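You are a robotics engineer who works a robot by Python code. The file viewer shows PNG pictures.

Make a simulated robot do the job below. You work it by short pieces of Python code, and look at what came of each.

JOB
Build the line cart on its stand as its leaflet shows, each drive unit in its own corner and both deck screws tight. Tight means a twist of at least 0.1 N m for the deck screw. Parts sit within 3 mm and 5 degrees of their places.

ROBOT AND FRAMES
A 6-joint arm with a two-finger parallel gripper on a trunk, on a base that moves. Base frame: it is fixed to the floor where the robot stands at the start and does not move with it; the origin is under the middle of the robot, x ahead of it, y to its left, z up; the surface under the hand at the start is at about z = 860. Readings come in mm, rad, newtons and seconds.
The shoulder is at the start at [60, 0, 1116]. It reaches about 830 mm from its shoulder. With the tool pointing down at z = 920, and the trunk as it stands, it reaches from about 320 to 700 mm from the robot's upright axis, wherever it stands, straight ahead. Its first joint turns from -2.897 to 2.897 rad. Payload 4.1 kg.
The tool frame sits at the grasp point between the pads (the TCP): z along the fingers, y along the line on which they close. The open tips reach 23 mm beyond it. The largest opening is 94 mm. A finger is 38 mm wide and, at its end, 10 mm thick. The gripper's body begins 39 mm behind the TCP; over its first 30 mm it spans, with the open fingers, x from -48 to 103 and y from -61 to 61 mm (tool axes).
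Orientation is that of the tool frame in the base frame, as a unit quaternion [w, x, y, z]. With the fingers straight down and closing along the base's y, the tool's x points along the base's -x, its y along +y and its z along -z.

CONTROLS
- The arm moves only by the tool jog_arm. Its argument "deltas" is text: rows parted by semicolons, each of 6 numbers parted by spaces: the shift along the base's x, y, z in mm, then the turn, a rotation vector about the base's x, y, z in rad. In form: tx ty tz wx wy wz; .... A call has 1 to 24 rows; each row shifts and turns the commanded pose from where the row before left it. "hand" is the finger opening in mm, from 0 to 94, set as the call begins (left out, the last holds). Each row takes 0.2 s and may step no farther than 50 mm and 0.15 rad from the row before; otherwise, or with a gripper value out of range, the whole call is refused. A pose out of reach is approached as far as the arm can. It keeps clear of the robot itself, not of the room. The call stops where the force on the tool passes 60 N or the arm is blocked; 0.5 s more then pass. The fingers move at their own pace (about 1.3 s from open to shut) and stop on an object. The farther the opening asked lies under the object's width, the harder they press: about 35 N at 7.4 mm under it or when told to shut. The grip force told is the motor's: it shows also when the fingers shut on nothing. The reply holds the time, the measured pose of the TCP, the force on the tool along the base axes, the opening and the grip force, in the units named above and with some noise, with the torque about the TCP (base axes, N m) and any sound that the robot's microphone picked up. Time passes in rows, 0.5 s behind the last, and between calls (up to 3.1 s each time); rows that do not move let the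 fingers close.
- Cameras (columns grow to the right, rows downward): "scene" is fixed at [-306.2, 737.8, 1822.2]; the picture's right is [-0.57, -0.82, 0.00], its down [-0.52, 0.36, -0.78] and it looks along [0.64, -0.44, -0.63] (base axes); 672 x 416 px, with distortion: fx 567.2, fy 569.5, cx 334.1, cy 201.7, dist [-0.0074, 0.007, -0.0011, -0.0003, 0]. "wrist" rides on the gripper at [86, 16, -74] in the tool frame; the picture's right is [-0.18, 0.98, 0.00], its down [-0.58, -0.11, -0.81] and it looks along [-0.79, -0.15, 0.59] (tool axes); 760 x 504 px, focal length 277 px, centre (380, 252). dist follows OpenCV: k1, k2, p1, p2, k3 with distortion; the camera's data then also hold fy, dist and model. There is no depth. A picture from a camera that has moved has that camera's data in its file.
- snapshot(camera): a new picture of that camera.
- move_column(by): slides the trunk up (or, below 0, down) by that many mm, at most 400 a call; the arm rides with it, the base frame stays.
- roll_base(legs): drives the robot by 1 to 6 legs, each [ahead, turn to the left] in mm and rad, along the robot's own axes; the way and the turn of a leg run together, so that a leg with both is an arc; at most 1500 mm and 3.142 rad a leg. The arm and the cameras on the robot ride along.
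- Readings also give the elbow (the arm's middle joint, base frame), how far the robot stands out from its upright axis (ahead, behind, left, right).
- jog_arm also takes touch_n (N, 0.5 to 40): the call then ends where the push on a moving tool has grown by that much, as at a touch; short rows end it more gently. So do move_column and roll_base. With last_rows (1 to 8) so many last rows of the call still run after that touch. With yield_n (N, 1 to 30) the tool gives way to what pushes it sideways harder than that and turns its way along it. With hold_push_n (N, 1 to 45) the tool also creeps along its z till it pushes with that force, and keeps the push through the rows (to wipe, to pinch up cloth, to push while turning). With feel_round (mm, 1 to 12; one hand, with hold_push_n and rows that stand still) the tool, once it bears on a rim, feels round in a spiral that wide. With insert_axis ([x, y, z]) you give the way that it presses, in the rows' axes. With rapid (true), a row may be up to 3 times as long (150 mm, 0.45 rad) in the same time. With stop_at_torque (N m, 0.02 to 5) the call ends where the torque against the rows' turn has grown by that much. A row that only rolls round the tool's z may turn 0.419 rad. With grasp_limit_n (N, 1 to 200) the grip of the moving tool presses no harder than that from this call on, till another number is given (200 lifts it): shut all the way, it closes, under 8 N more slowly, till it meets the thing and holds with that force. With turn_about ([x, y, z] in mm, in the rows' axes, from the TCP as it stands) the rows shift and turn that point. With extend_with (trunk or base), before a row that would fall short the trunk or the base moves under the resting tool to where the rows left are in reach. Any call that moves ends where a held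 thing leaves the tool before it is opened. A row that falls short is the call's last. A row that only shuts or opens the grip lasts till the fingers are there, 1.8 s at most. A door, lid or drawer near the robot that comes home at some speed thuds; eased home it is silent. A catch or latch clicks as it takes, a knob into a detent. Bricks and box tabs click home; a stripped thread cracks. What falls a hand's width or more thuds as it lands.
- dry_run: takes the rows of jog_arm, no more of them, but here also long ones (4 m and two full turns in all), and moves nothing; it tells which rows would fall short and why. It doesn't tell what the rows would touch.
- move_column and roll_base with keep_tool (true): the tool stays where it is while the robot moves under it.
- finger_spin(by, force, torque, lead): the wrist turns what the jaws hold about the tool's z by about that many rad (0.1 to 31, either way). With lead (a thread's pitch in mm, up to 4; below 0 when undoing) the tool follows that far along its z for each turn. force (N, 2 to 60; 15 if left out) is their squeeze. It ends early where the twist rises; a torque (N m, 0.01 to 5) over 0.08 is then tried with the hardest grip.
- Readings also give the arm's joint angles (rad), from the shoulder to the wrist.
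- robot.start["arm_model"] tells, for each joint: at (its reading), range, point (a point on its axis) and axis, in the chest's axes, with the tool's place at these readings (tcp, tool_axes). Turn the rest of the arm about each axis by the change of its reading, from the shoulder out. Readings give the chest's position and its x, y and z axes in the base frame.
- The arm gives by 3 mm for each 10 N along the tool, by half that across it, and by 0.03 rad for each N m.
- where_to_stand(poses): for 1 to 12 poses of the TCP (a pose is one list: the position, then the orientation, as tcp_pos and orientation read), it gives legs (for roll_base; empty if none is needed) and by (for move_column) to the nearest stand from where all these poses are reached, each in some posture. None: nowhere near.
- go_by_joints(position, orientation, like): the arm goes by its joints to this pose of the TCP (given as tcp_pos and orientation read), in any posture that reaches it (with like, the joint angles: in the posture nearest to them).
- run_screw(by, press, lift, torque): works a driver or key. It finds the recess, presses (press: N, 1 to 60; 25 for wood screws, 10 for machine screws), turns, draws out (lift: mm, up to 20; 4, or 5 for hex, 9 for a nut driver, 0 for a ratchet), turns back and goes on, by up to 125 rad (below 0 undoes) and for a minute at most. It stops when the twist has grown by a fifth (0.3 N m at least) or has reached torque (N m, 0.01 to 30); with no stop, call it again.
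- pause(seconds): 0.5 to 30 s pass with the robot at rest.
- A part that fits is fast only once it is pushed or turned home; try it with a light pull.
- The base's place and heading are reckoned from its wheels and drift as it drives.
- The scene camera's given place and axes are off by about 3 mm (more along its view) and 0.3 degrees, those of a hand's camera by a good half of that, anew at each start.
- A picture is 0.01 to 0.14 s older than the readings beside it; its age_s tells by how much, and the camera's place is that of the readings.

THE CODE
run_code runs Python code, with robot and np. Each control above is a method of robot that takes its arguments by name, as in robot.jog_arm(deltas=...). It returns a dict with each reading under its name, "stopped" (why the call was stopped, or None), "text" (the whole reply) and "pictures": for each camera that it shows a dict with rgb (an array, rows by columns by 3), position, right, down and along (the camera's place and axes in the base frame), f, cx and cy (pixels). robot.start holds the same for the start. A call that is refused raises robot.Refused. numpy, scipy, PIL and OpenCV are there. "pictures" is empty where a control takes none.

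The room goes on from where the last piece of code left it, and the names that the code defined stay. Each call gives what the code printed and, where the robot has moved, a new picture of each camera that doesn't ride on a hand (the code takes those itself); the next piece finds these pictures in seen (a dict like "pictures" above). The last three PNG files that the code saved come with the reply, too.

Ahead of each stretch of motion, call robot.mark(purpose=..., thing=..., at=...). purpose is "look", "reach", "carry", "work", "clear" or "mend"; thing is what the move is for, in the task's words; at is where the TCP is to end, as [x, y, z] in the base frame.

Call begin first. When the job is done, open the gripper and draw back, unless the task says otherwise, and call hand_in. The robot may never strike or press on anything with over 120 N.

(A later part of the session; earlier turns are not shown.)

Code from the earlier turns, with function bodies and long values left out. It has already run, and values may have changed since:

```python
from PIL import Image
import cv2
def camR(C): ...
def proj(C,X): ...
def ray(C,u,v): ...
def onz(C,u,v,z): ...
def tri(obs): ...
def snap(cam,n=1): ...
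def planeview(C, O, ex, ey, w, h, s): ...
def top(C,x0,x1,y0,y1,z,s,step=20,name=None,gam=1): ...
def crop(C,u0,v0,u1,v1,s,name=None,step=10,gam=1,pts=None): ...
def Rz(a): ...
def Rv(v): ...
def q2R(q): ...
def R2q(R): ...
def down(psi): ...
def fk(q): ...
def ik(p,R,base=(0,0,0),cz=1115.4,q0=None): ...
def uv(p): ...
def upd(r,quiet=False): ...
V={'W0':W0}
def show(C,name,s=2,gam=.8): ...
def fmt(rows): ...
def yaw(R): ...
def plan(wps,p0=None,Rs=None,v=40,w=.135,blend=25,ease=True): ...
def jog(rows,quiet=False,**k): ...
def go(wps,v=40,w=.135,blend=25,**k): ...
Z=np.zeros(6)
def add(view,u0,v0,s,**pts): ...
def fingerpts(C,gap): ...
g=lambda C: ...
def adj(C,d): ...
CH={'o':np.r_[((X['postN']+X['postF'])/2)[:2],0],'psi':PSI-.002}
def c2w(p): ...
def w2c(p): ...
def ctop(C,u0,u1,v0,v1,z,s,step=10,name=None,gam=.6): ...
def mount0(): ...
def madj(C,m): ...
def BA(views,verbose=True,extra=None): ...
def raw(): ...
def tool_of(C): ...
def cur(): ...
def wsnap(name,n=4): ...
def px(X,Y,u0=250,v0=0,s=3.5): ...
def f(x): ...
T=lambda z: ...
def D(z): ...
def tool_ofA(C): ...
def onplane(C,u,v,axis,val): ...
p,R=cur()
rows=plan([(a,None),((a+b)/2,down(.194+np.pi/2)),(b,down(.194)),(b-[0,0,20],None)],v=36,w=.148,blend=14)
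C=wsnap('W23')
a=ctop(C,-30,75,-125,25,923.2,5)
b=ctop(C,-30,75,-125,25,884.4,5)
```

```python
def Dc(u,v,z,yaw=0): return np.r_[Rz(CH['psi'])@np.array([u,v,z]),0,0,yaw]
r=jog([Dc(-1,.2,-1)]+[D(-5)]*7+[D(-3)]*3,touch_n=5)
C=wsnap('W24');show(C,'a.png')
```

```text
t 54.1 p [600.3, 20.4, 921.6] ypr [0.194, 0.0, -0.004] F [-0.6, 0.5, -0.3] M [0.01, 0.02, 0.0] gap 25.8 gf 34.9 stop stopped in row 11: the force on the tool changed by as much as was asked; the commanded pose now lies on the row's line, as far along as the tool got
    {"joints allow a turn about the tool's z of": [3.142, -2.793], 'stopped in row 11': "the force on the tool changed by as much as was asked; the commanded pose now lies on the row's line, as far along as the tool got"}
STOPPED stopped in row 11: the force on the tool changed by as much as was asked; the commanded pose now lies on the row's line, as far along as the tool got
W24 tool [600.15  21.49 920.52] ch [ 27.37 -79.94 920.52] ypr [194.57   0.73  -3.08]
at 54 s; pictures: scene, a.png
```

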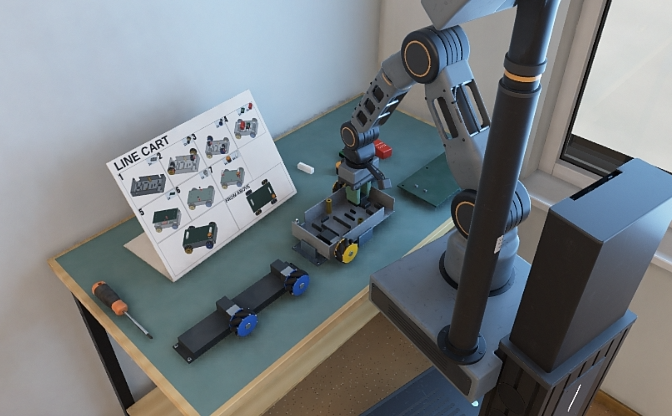

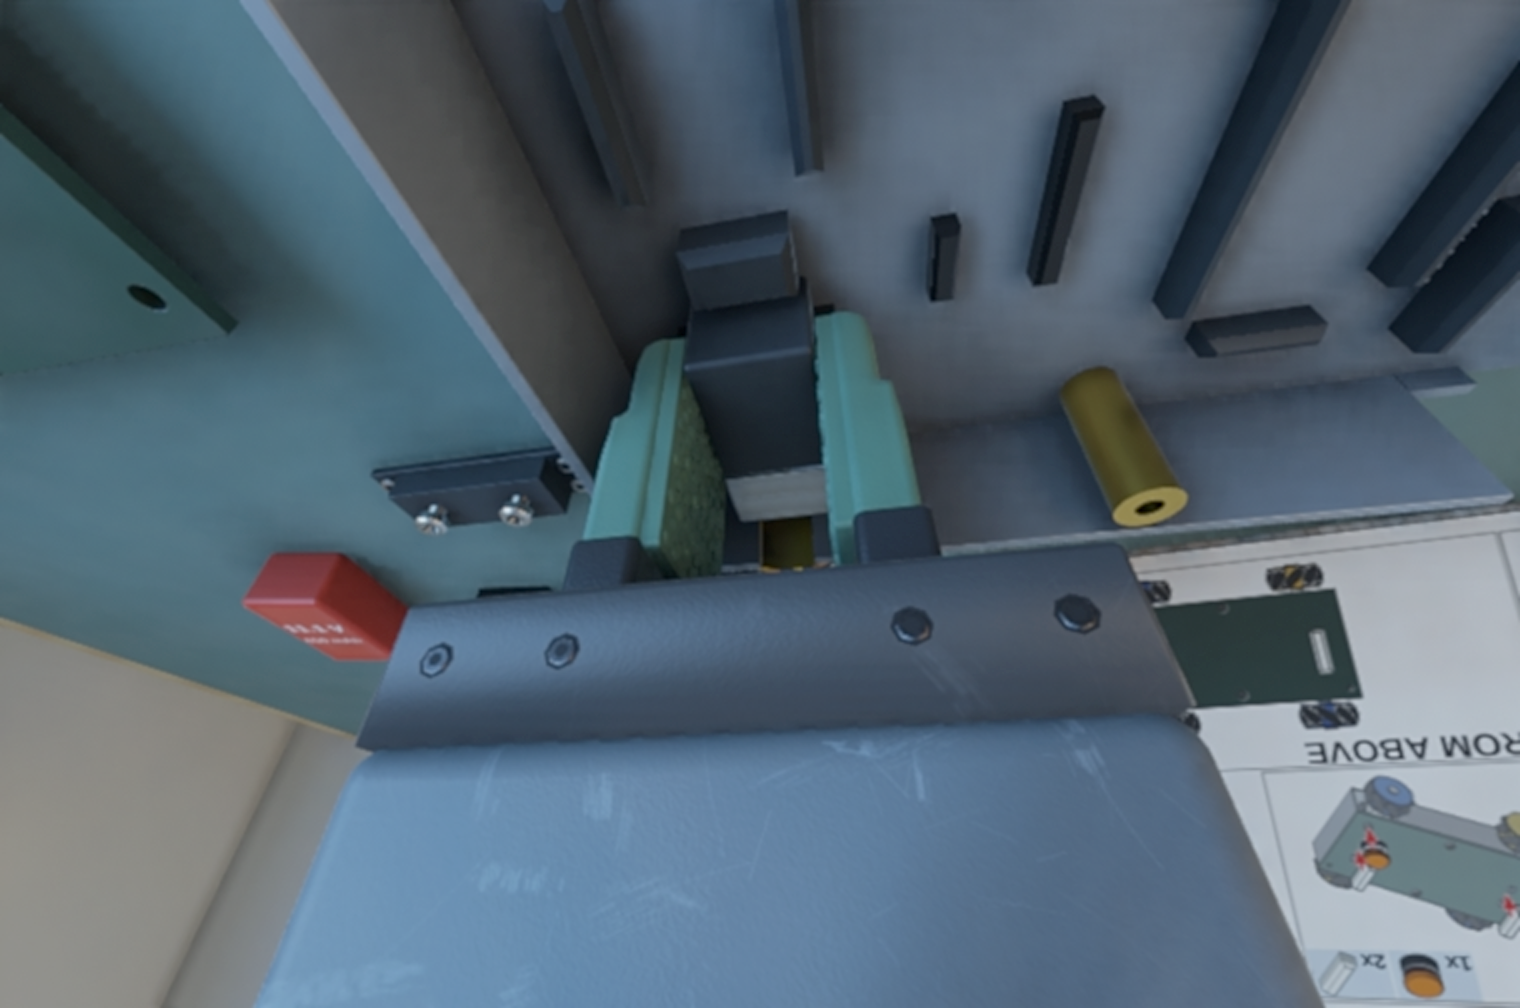

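```python
robot.mark(purpose='work',thing='second yellow drive unit',at=c2w([27.2,-82,921]).round(1).tolist())
def shift(a,b,box):
    u0,v0,u1,v1=box
    A_=g(V[a])[v0:v1,u0:u1];B_=g(V[b])[v0:v1,u0:u1]
    w=np.eye(2,3,dtype=np.float32)
    cv2.findTransformECC(A_,B_,w,cv2.MOTION_TRANSLATION,(3,100,1e-6),None,3); return w[:,2]
r=jog([D(-3),D(-3),Z,Z]);wsnap('W25',2)
r=jog([D(3.5),D(3.5),Z,Z,Z]);wsnap('W26',2)
for k in ('W25','W26'): print(k,shift('W24',k,(450,95,495,160)),shift('W24',k,(355,160,400,200)))
```

```text
t 55.0 p [600.3, 20.4, 921.6] ypr [0.194, 0.0, -0.002] F [-0.8, 0.6, 13.2] M [-0.05, 0.1, 0.0] gap 25.8 gf 35.0 stop None
    {'mean force': [-1.59, -0.29, 13.55], "joints allow a turn about the tool's z of": [3.142, -2.793]}
W25 tool [600.2   21.45 920.52] ch [ 27.41 -80.   920.52] ypr [194.49   0.13  -3.12]
t 56.1 p [599.6, 20.6, 922.8] ypr [0.194, 0.002, 0.0] F [0.2, -0.4, -1.4] M [0.01, 0.06, 0.0] gap 25.8 gf 35.9 stop None
    {'mean force': [-0.1, -0.11, -1.7], "joints allow a turn about the tool's z of": [3.142, -2.793]}
W26 tool [600.16  21.25 922.58] ch [ 27.33 -80.18 922.58] ypr [192.92   1.8   -3.11]
W25 [0.04 0.02] [0.14 0.02]
W26 [-0.72 -1.66] [-1.34  0.13]
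at 56 s; pictures: scene
```

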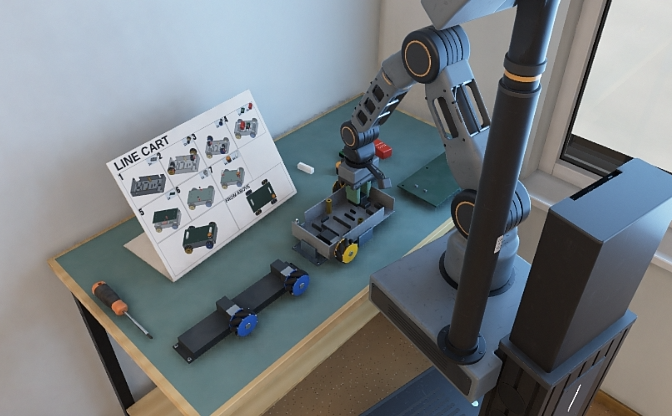

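```python
robot.mark(purpose='clear',thing='second yellow drive unit',at=c2w([27.2,-81,966]).round(1).tolist())
jog([Dc(0,-.7,-1.6)])
jog([Z],hand=33)
p,R=cur()
jog([D(15),D(30)],quiet=True)
robot.mark(purpose='reach',thing='blue drive unit',at=c2w([-20.9,226.7,917.5]).round(1).tolist())
jog(plan([(c2w([-20.9,226.7,968]),down(.192)),(c2w([-20.9,226.7,945]),None)],blend=14)+[Z],hand=42)
C=wsnap('W27');show(C,'a.png')
ctop(C,-70,30,150,300,905.3,8,name='b.png')
```

```text
t 56.6 p [599.8, 18.6, 921.9] ypr [0.194, 0.002, 0.002] F [-0.4, 1.3, -0.8] M [0.04, 0.03, -0.02] gap 25.8 gf 35.0 stop None
    {"joints allow a turn about the tool's z of": [3.142, -2.793]}
t 57.4 p [599.6, 18.2, 921.4] ypr [0.192, 0.002, 0.002] F [-1.8, 1.3, -0.2] M [0.02, 0.02, -0.03] gap 32.7 gf 0.1 stop None
    {'mean force': [-1.68, 0.68, 0.21], "joints allow a turn about the tool's z of": [3.142, -2.793]}
t 60.6 p [493.0, 311.2, 945.2] ypr [0.194, 0.0, 0.0] F [-0.6, -0.2, -0.1] M [-0.01, 0.04, 0.03] gap 41.8 gf 0.1 stop None
    {"joints allow a turn about the tool's z of": [2.269, -3.665]}
W27 tool [493.87 311.14 945.99] ch [-21.68 224.66 945.99] ypr [193.49   2.35  -2.37]
at 61 s; pictures: scene, a.png, b.png
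```

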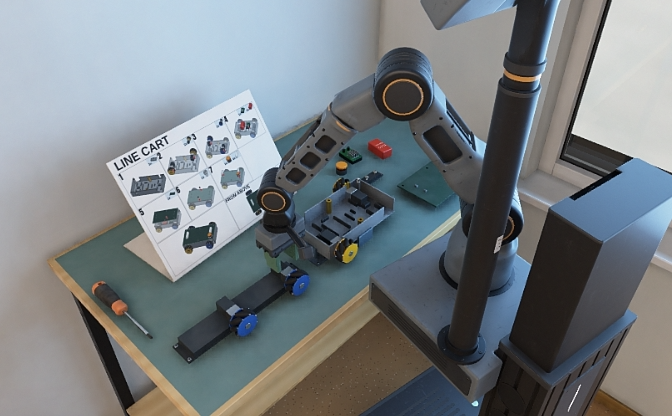

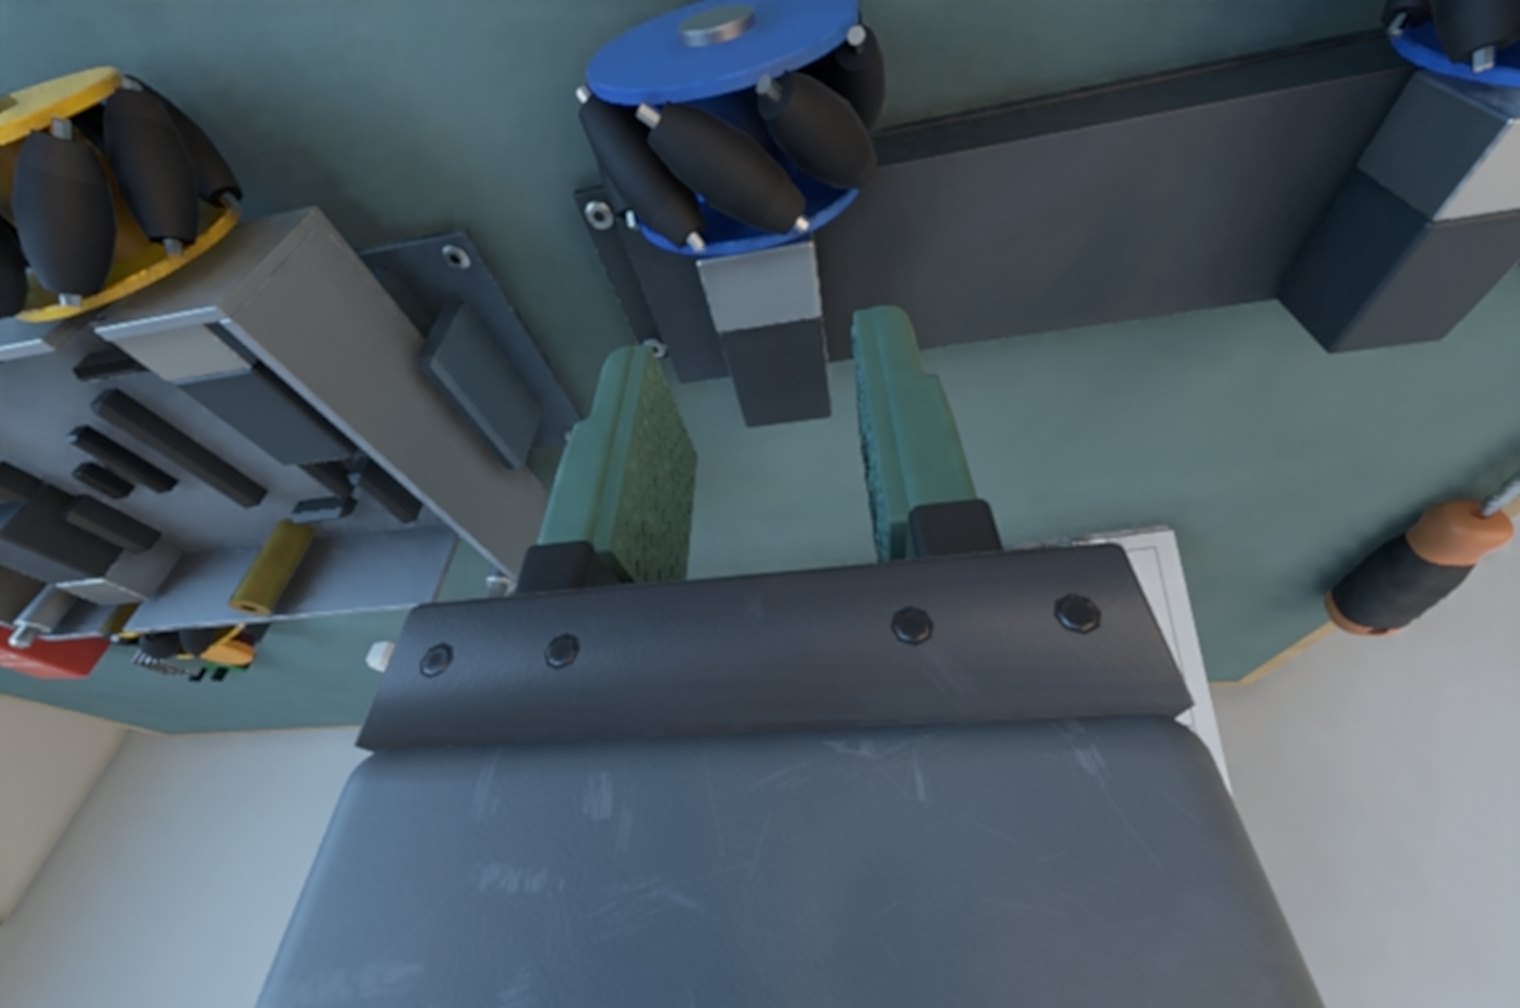

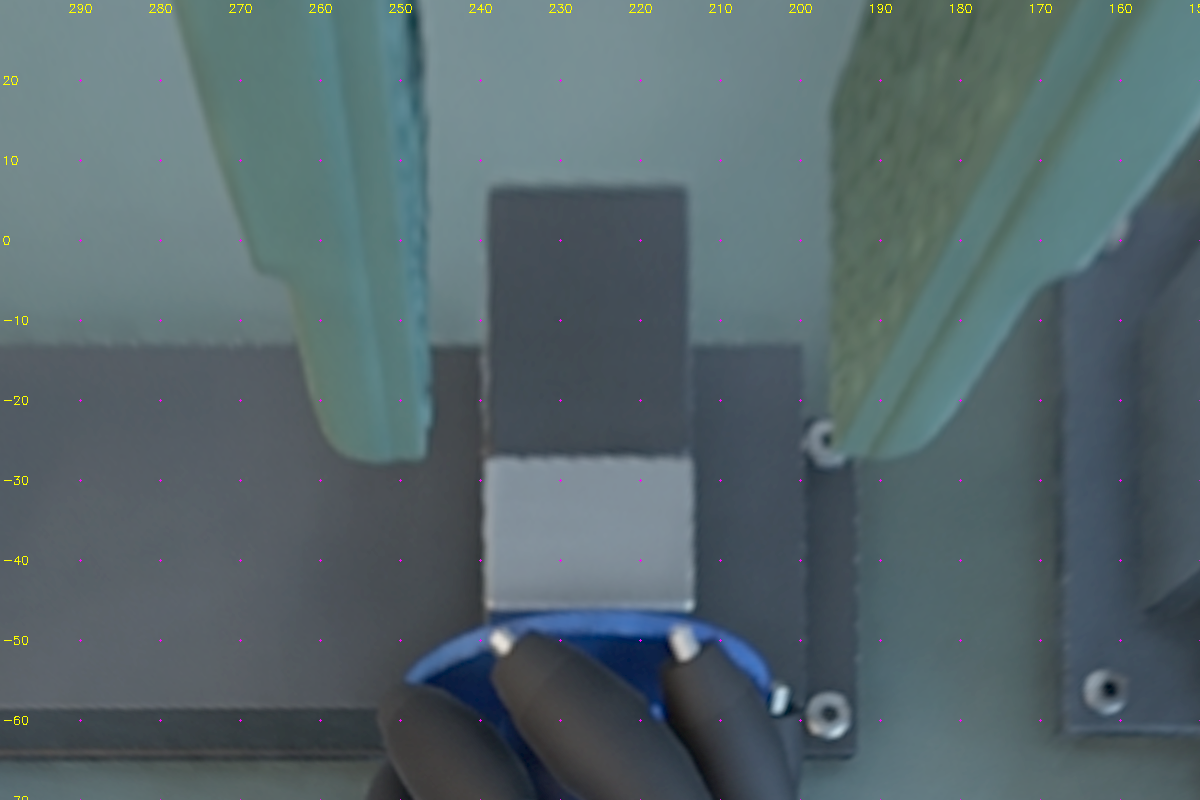

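```python
go([(c2w([-20,226.5,918]),down(.192))],v=14)
jog([Z],hand=0)
C=wsnap('W28');ctop(C,-70,30,150,300,905.3,8,name='a.png')
robot.mark(purpose='carry',thing='blue drive unit',at=c2w([-34,-82.3,923]).round(1).tolist())
p,R=cur()
jog(plan([(p+[0,0,88],None),(c2w([-34,-82.3,1004]),down(.195)),(c2w([-34,-82.3,984]),None)],v=34,blend=14)+[Z])
C=wsnap('W29');show(C,'b.png')
ctop(C,-75,70,-130,120,923.2,6,name='c.png')
```

```text
t 61.8 p [495.9, 315.0, 918.6] ypr [0.192, -0.004, 0.004] F [-0.1, -0.1, -0.6] M [0.02, -0.02, 0.0] gap 41.8 gf 0.1 stop None
    {"joints allow a turn about the tool's z of": [2.269, -3.665]}
t 62.7 p [496.2, 315.2, 918.5] ypr [0.192, -0.004, 0.004] F [-0.3, 0.0, 0.6] M [-0.04, 0.01, 0.02] gap 25.3 gf 34.6 stop None
    {'mean force': [-0.03, -0.11, 0.14], "joints allow a turn about the tool's z of": [2.269, -3.665]}
W28 tool [496.48 314.47 917.25] ch [-18.49 227.43 917.25] ypr [191.66  -5.88   3.86]
t 66.2 p [538.8, 5.6, 984.5] ypr [0.192, -0.0, 0.004] F [0.4, 0.4, -1.7] M [0.0, -0.01, 0.02] gap 25.3 gf 34.9 stop None
    {"joints allow a turn about the tool's z of": [3.142, -2.793]}
W29 tool [537.8    6.53 983.22] ch [-36.69 -82.73 983.22] ypr [193.14  -1.32   2.79]
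at 66 s; pictures: scene, a.png, b.png, c.png
```

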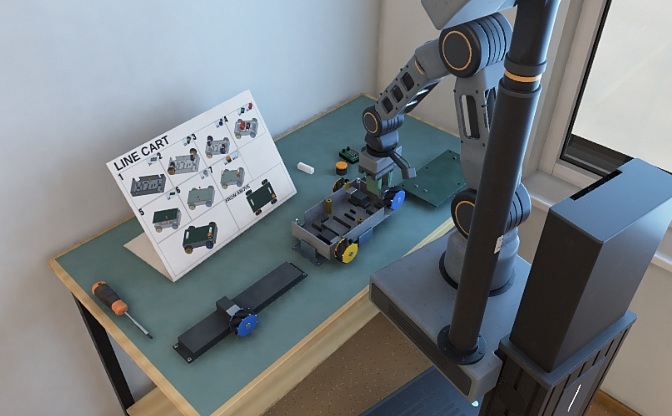

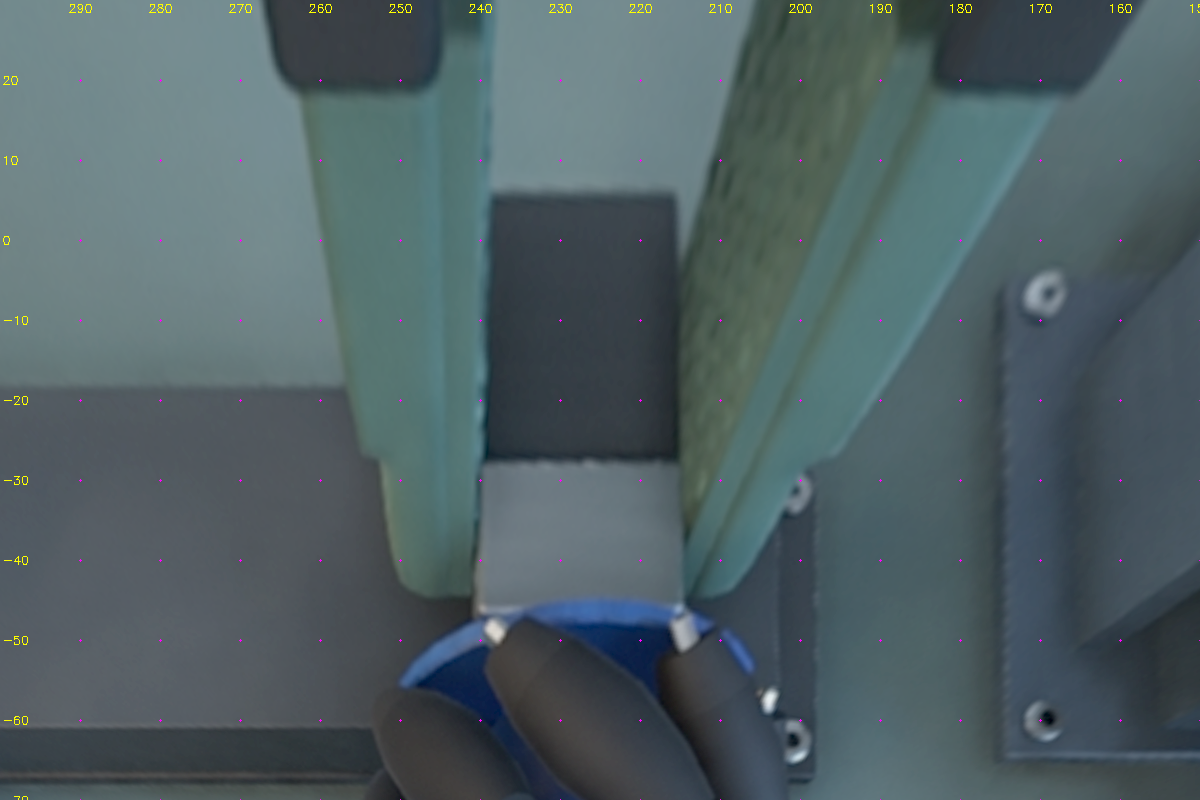

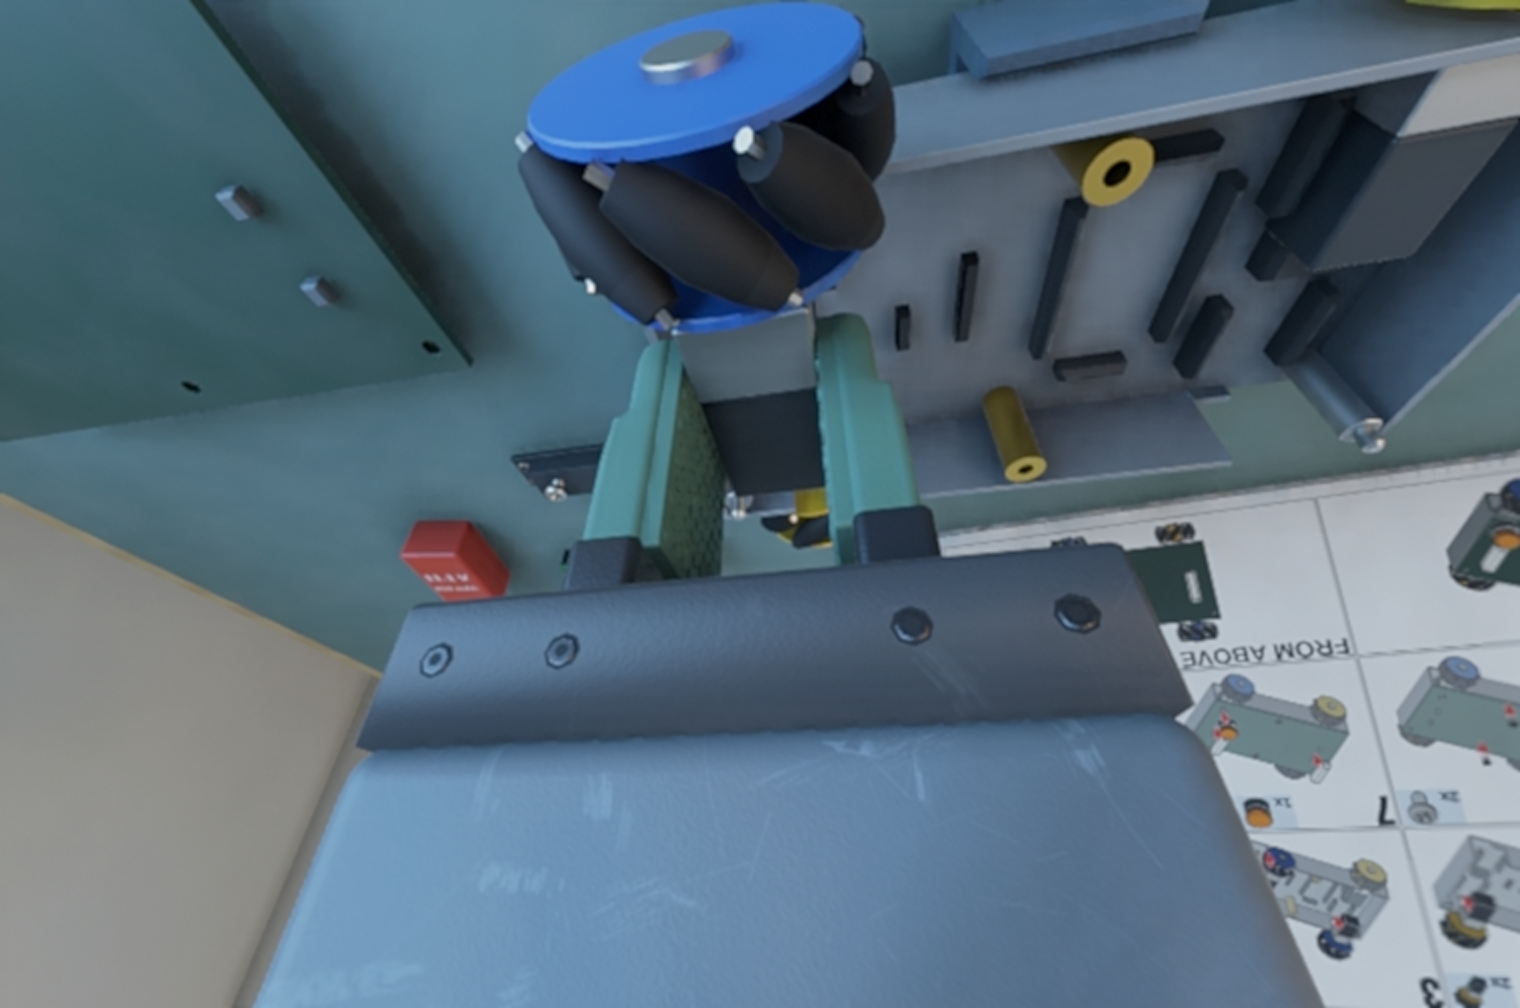

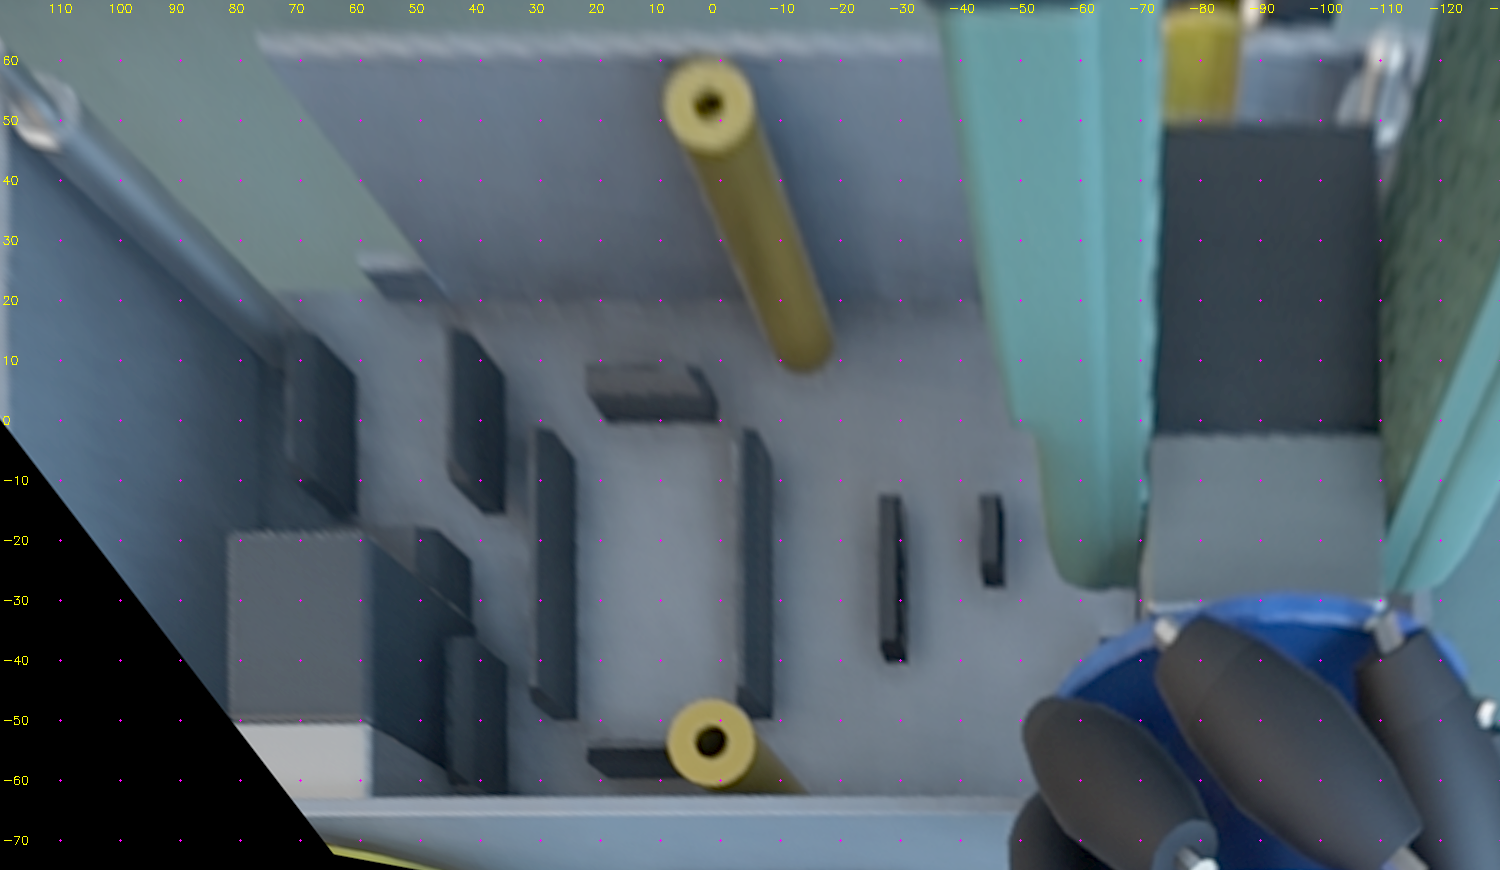

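```python
def hole(C,u,v,z=923.2,r=6):
    s=10;Rm=Rz(CH['psi'])
    im=planeview(C,c2w([u+r,v+r,z]),-Rm[:,1],-Rm[:,0],2*r,2*r,s).astype(float)
    y=im[...,:2].mean(2); from scipy.ndimage import label,center_of_mass,gaussian_filter
    ys=gaussian_filter(y,8); c=slice(int(r*s*.4),int(r*s*1.6)); i,j=np.unravel_index(np.argmin(ys[c,c]),ys[c,c].shape);i+=c.start;j+=c.start
    th=(ys[i,j]+np.percentile(y,70))/2; L,_=label(y<th); m=L==L[i,j]; i,j=center_of_mass(m)
    return np.array([u+r-i/s,v+r-j/s,2*np.sqrt(m.sum()/np.pi)/s])
print(hole(C,-53.3,0),hole(C,53.3,0))
jog([Dc(1.7,1,-8),Dc(1.6,.9,-9),Z])
C=wsnap('W30');print(hole(C,-53.3,0),hole(C,53.3,0))
ctop(C,-75,70,-130,120,923.2,6,name='c.png')
```

```text
[-53.61   1.5    5.45] [52.54  1.97  4.85]
t 67.3 p [541.5, 10.7, 967.6] ypr [0.192, -0.0, 0.004] F [0.4, -1.0, -2.0] M [0.0, -0.01, 0.0] gap 25.3 gf 34.4 stop None
    {"joints allow a turn about the tool's z of": [3.142, -2.793]}
W30 tool [541.31   9.88 966.94] ch [-32.61 -80.11 966.94] ypr [192.86  -1.19   2.19]
[-53.92   0.33   5.5 ] [51.53  0.76  4.86]
at 67 s; pictures: scene, c.png
```

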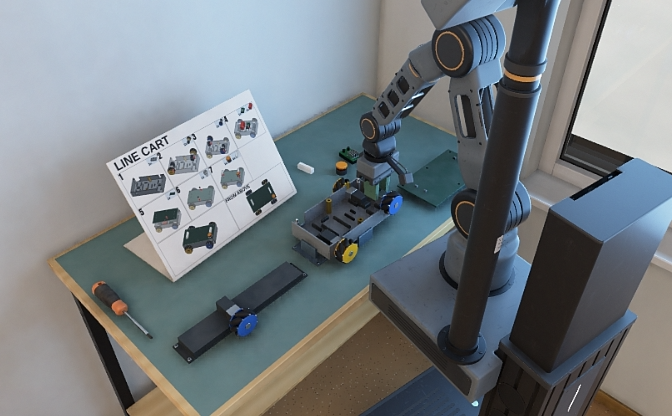

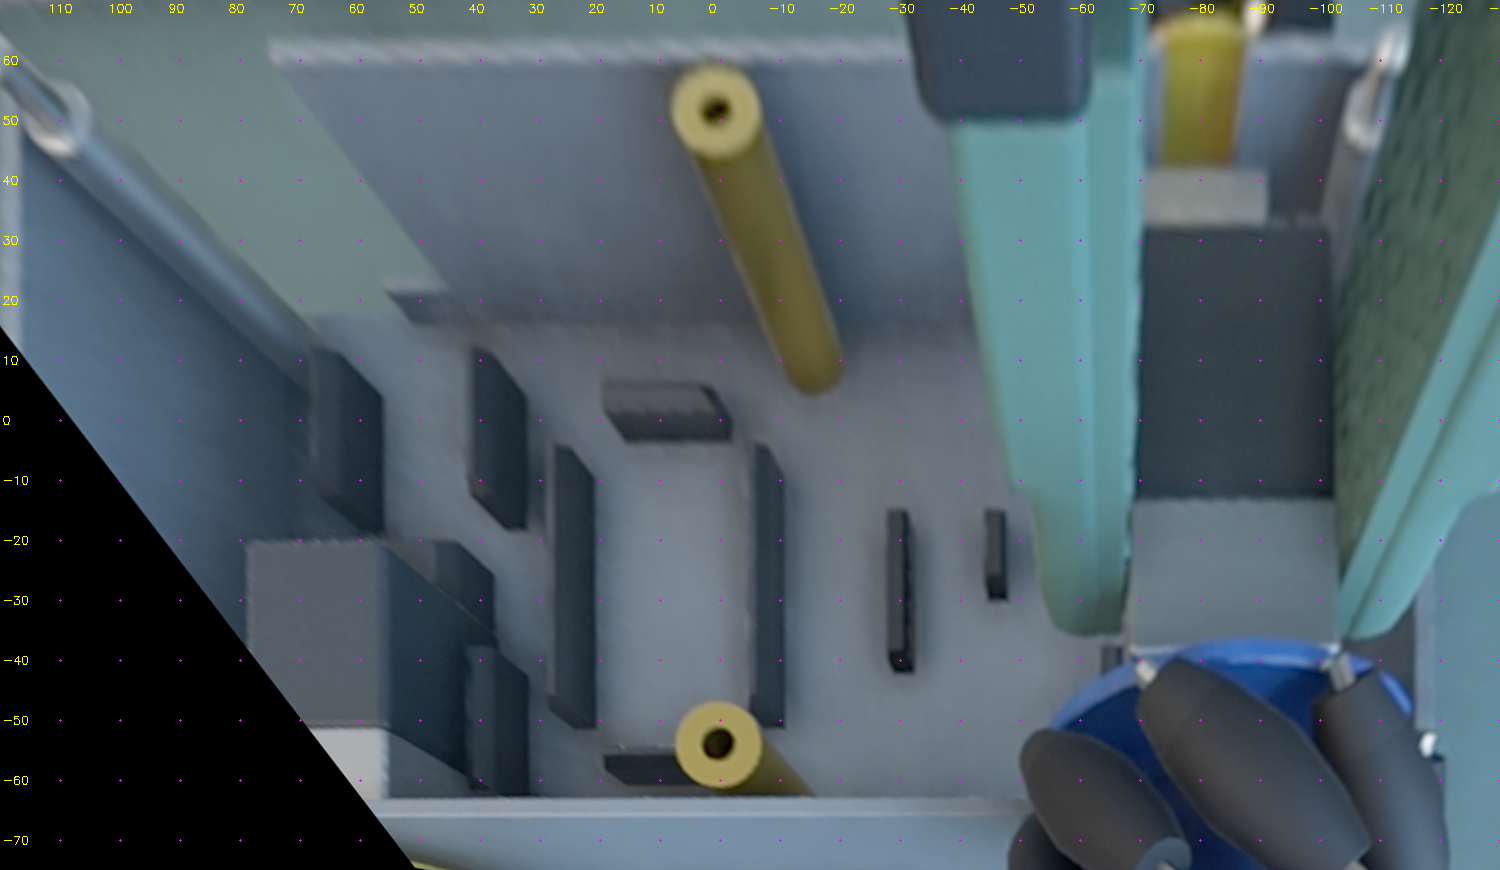

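```python
r=jog([Dc(-.2,-1.1,-3)]+[D(-5)]*7+[D(-3)]*3,touch_n=5)
C=wsnap('W31');show(C,'a.png')
```

```text
t 69.6 p [541.3, 7.7, 933.1] ypr [0.192, -0.0, 0.004] F [1.4, -0.6, -1.3] M [0.02, -0.03, -0.03] gap 25.3 gf 34.6 stop stopped in row 9: the force on the tool changed by as much as was asked; the commanded pose now lies on the row's line, as far along as the tool got
    {"joints allow a turn about the tool's z of": [3.142, -2.793], 'stopped in row 9': "the force on the tool changed by as much as was asked; the commanded pose now lies on the row's line, as far along as the tool got"}
STOPPED stopped in row 9: the force on the tool changed by as much as was asked; the commanded pose now lies on the row's line, as far along as the tool got
W31 tool [541.31   8.48 932.45] ch [-32.87 -81.49 932.45] ypr [194.91  -0.07   2.92]
at 70 s; pictures: scene, a.png
```

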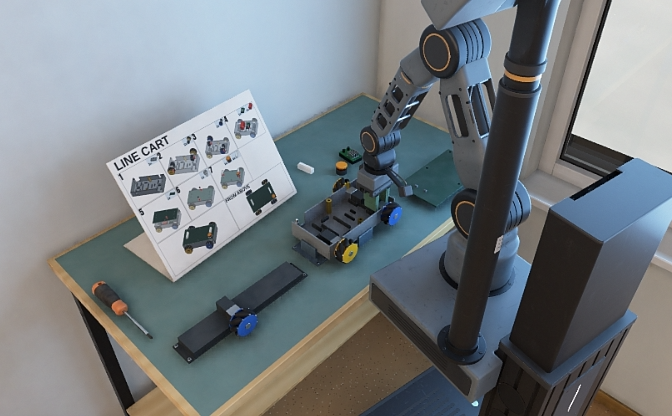

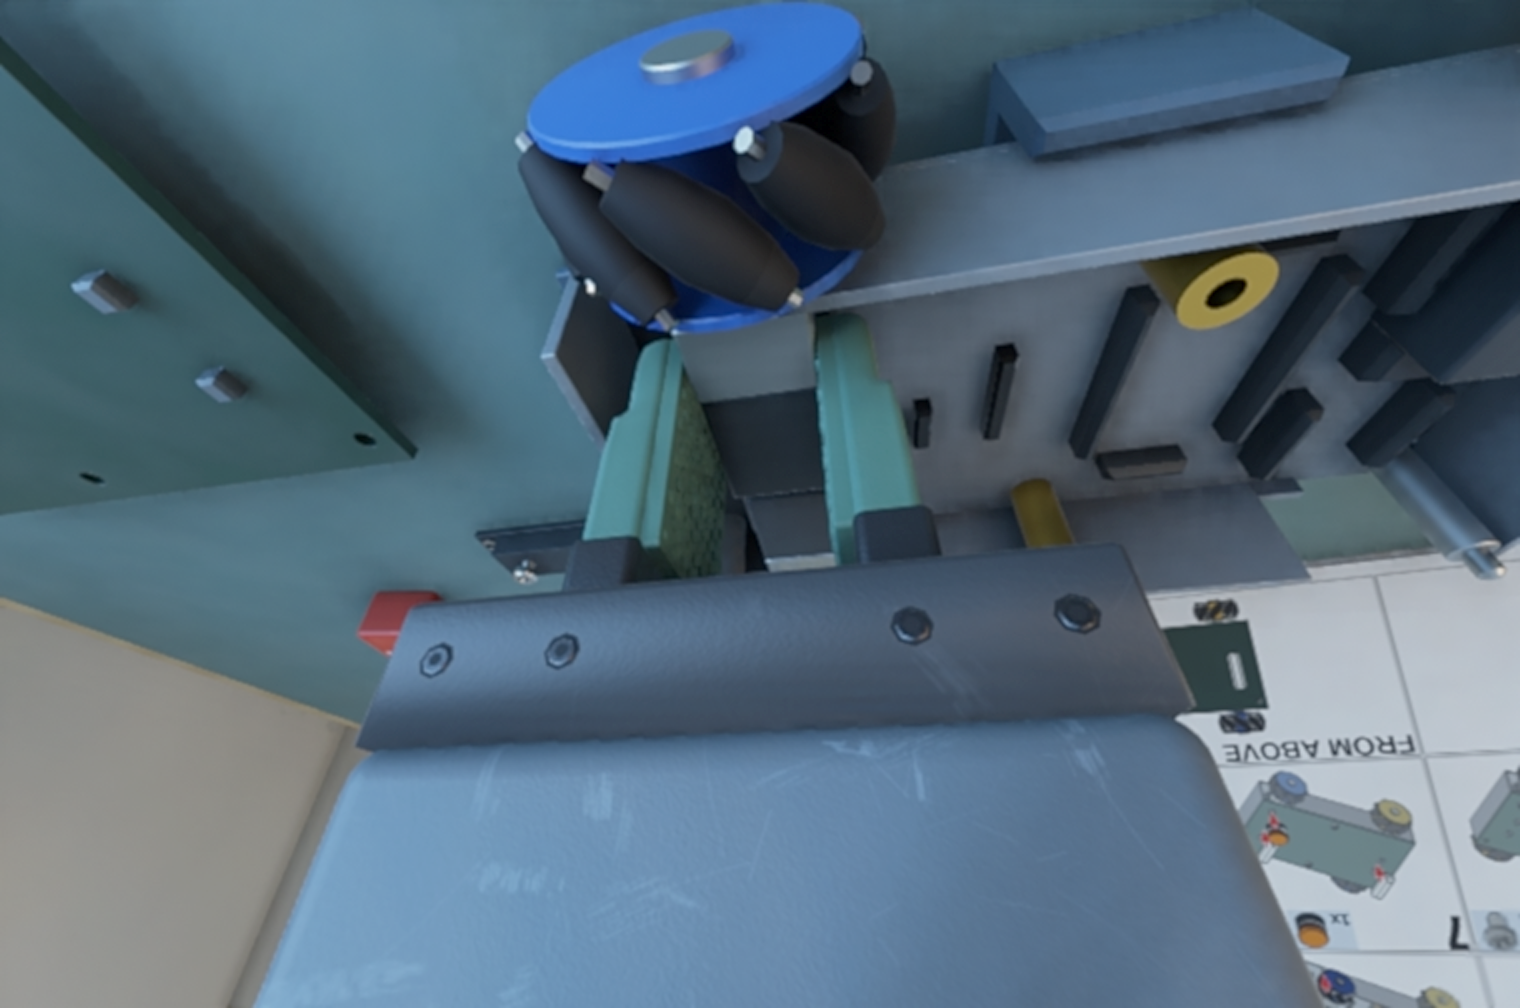

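```python
print(hole(C,-53.3,0))
ctop(C,-75,70,-130,120,923.2,6,name='a.png');ctop(C,-75,70,-130,120,884.4,6,name='b.png')
```

```text
[-52.98   0.76   5.58]
at 70 s; pictures: a.png, b.png
```

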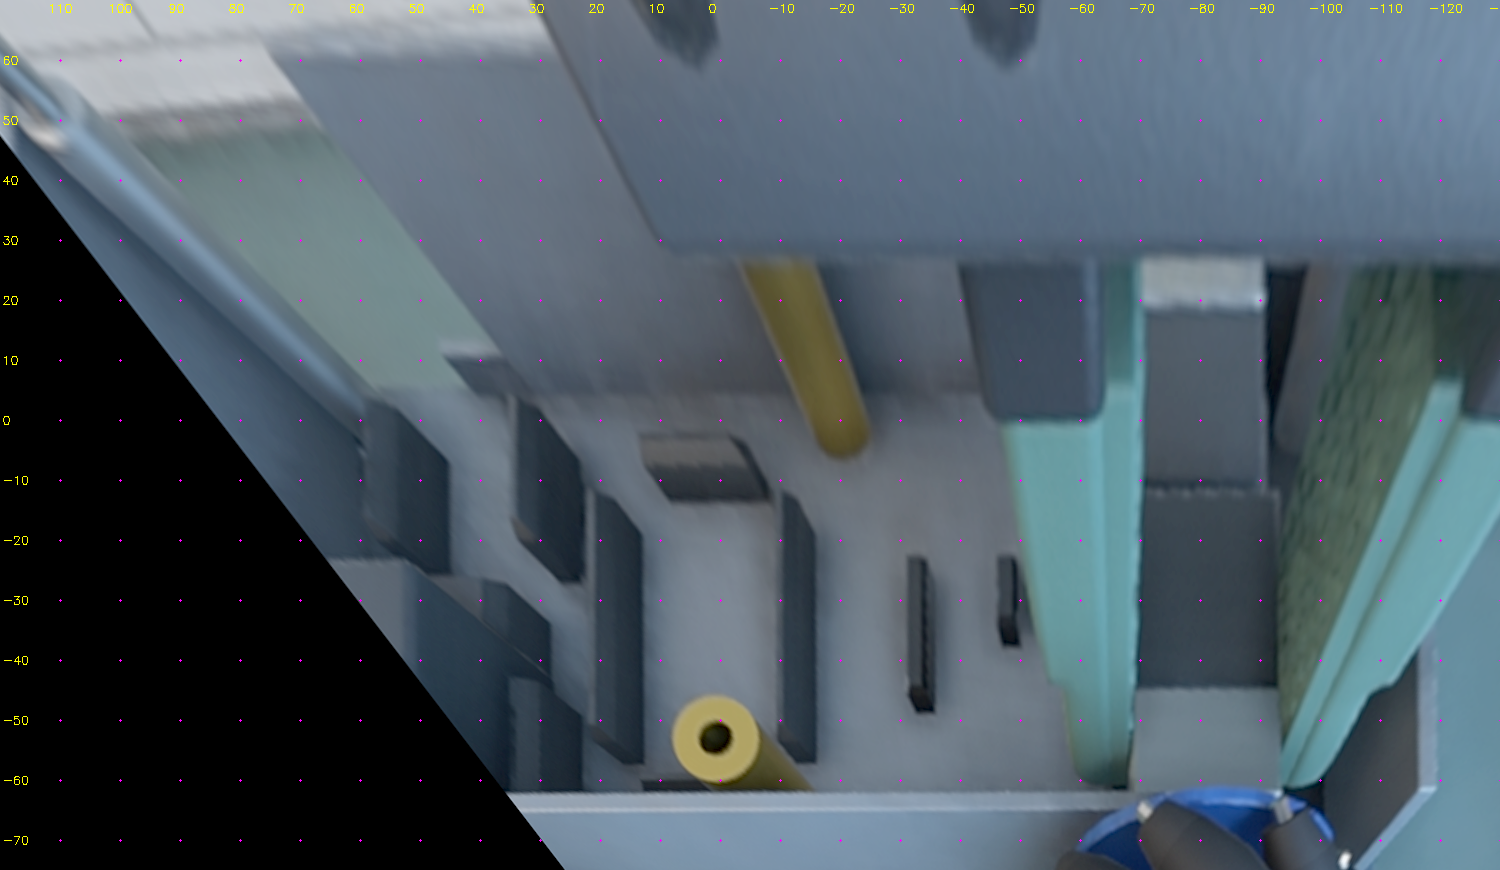

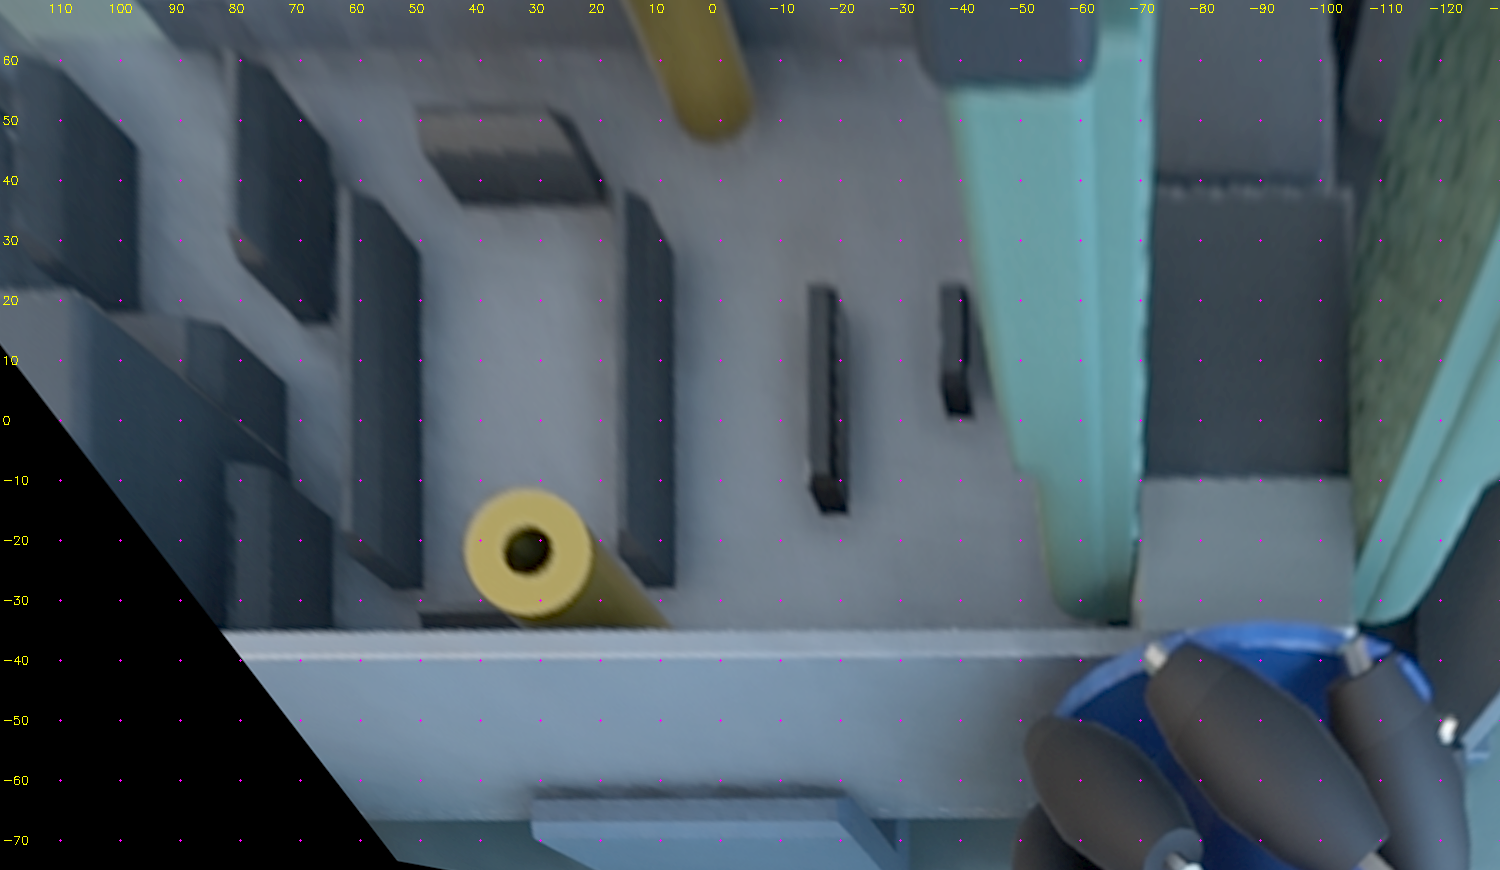

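```python
r=jog([Dc(-.8,0,-1)]+[D(-2.5)]*5,touch_n=8)
C=wsnap('W32');show(C,'a.png')
```

```text
t 71.5 p [541.0, 8.4, 923.0] ypr [0.192, -0.002, 0.004] F [-0.3, -0.4, 0.3] M [0.03, -0.07, -0.05] gap 25.3 gf 35.1 stop stopped in row 6: the force on the tool changed by as much as was asked; the commanded pose now lies on the row's line, as far along as the tool got
    {"joints allow a turn about the tool's z of": [3.142, -2.793], 'stopped in row 6': "the force on the tool changed by as much as was asked; the commanded pose now lies on the row's line, as far along as the tool got"}
STOPPED stopped in row 6: the force on the tool changed by as much as was asked; the commanded pose now lies on the row's line, as far along as the tool got
W32 tool [541.1    9.12 923.08] ch [-32.96 -80.82 923.08] ypr [193.59  -2.53   2.19]
at 72 s; pictures: scene, a.png
```

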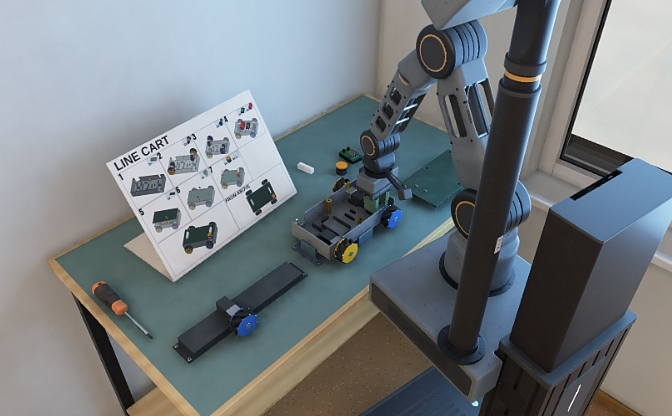

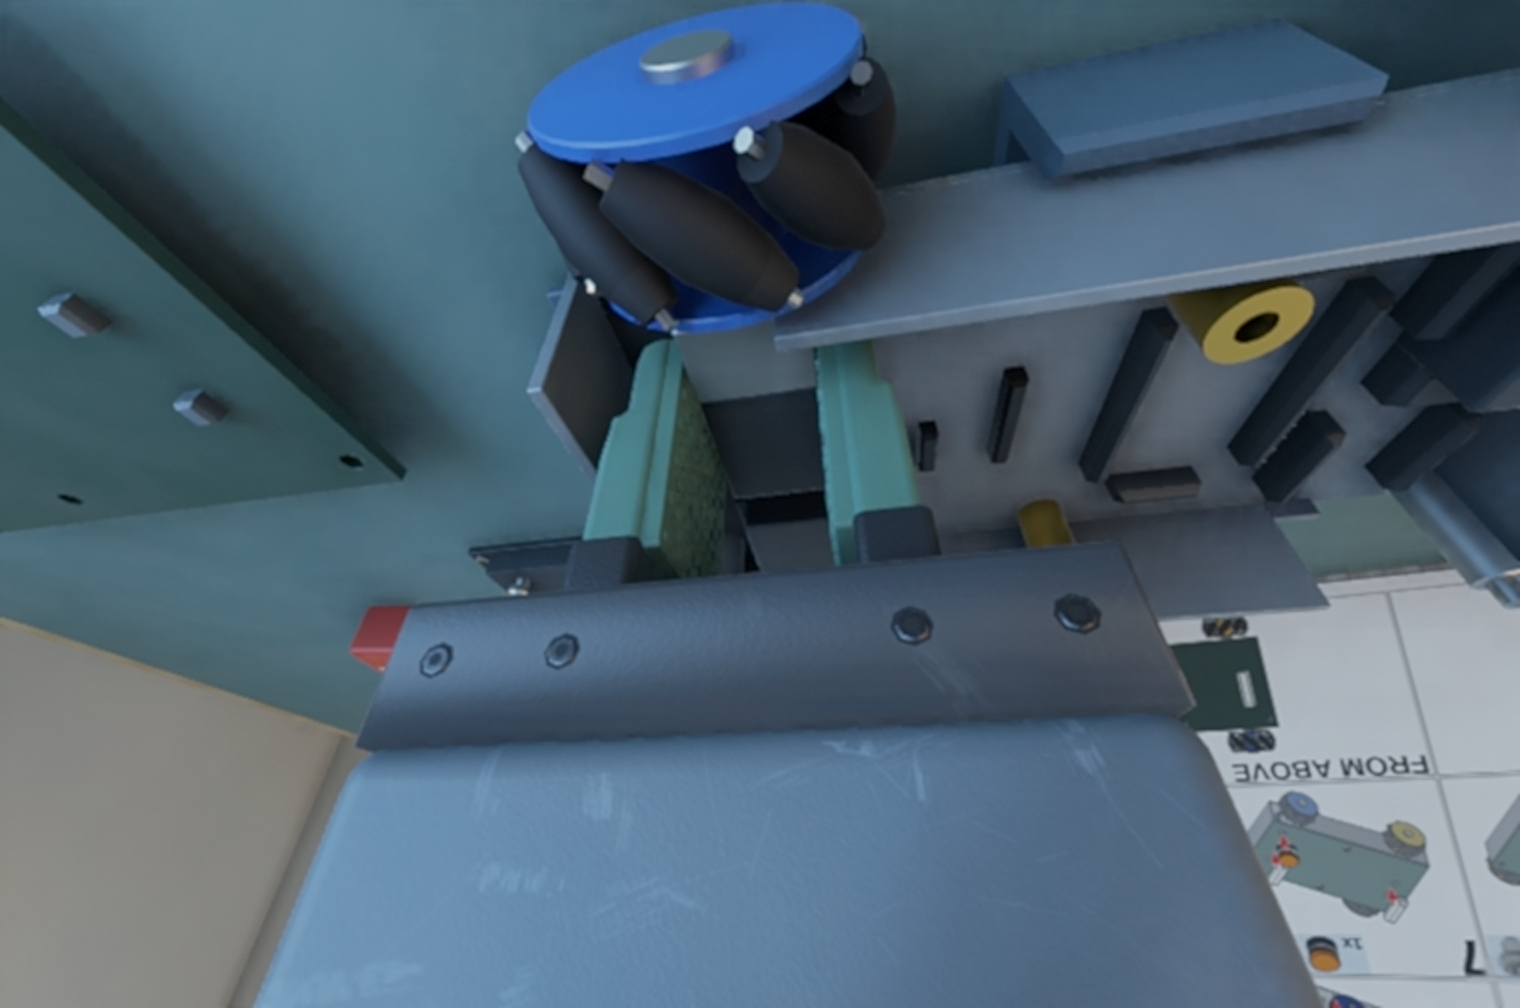

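```python
robot.mark(purpose='work',thing='blue drive unit',at=c2w([-33,-81,923]).round(1).tolist())
jog([D(-3),D(-3),Z,D(5.5)])
robot.mark(purpose='clear',thing='blue drive unit',at=c2w([-33,-81,966]).round(1).tolist())
jog([Z],hand=34,quiet=True)
jog([D(15),D(28)],quiet=True)
robot.mark(purpose='reach',thing='second blue drive unit',at=c2w([-16.5,380.3,918]).round(1).tolist())
a,_=cur();b=c2w([-16.5,380.3,962])
jog(plan([((a+b)/2+[0,0,10],down(.192+np.pi/2)),(b,down(.19+np.pi)),(b-[0,0,15],None)],w=.148,blend=14)+[Z],hand=42)
C=wsnap('W33');show(C,'a.png')
ctop(C,-90,30,300,460,905.5,7,name='b.png')
```

```text
t 72.7 p [540.4, 8.6, 923.4] ypr [0.192, -0.0, 0.004] F [0.7, 1.8, -1.9] M [0.06, -0.01, 0.0] gap 25.3 gf 35.3 stop None
    {"joints allow a turn about the tool's z of": [3.142, -2.793]}
t 79.5 p [467.1, 466.4, 943.7] ypr [-2.949, 0.004, 0.0] F [0.0, 0.9, 0.2] M [0.0, -0.02, -0.01] gap 41.6 gf 0.0 stop None
    {"joints allow a turn about the tool's z of": [5.236, -0.698]}
W33 tool [466.58 467.18 944.71] ch [-18.7  383.04 944.71] ypr [-2948.71     3.49    -2.87]
at 79 s; pictures: scene, a.png, b.png
```

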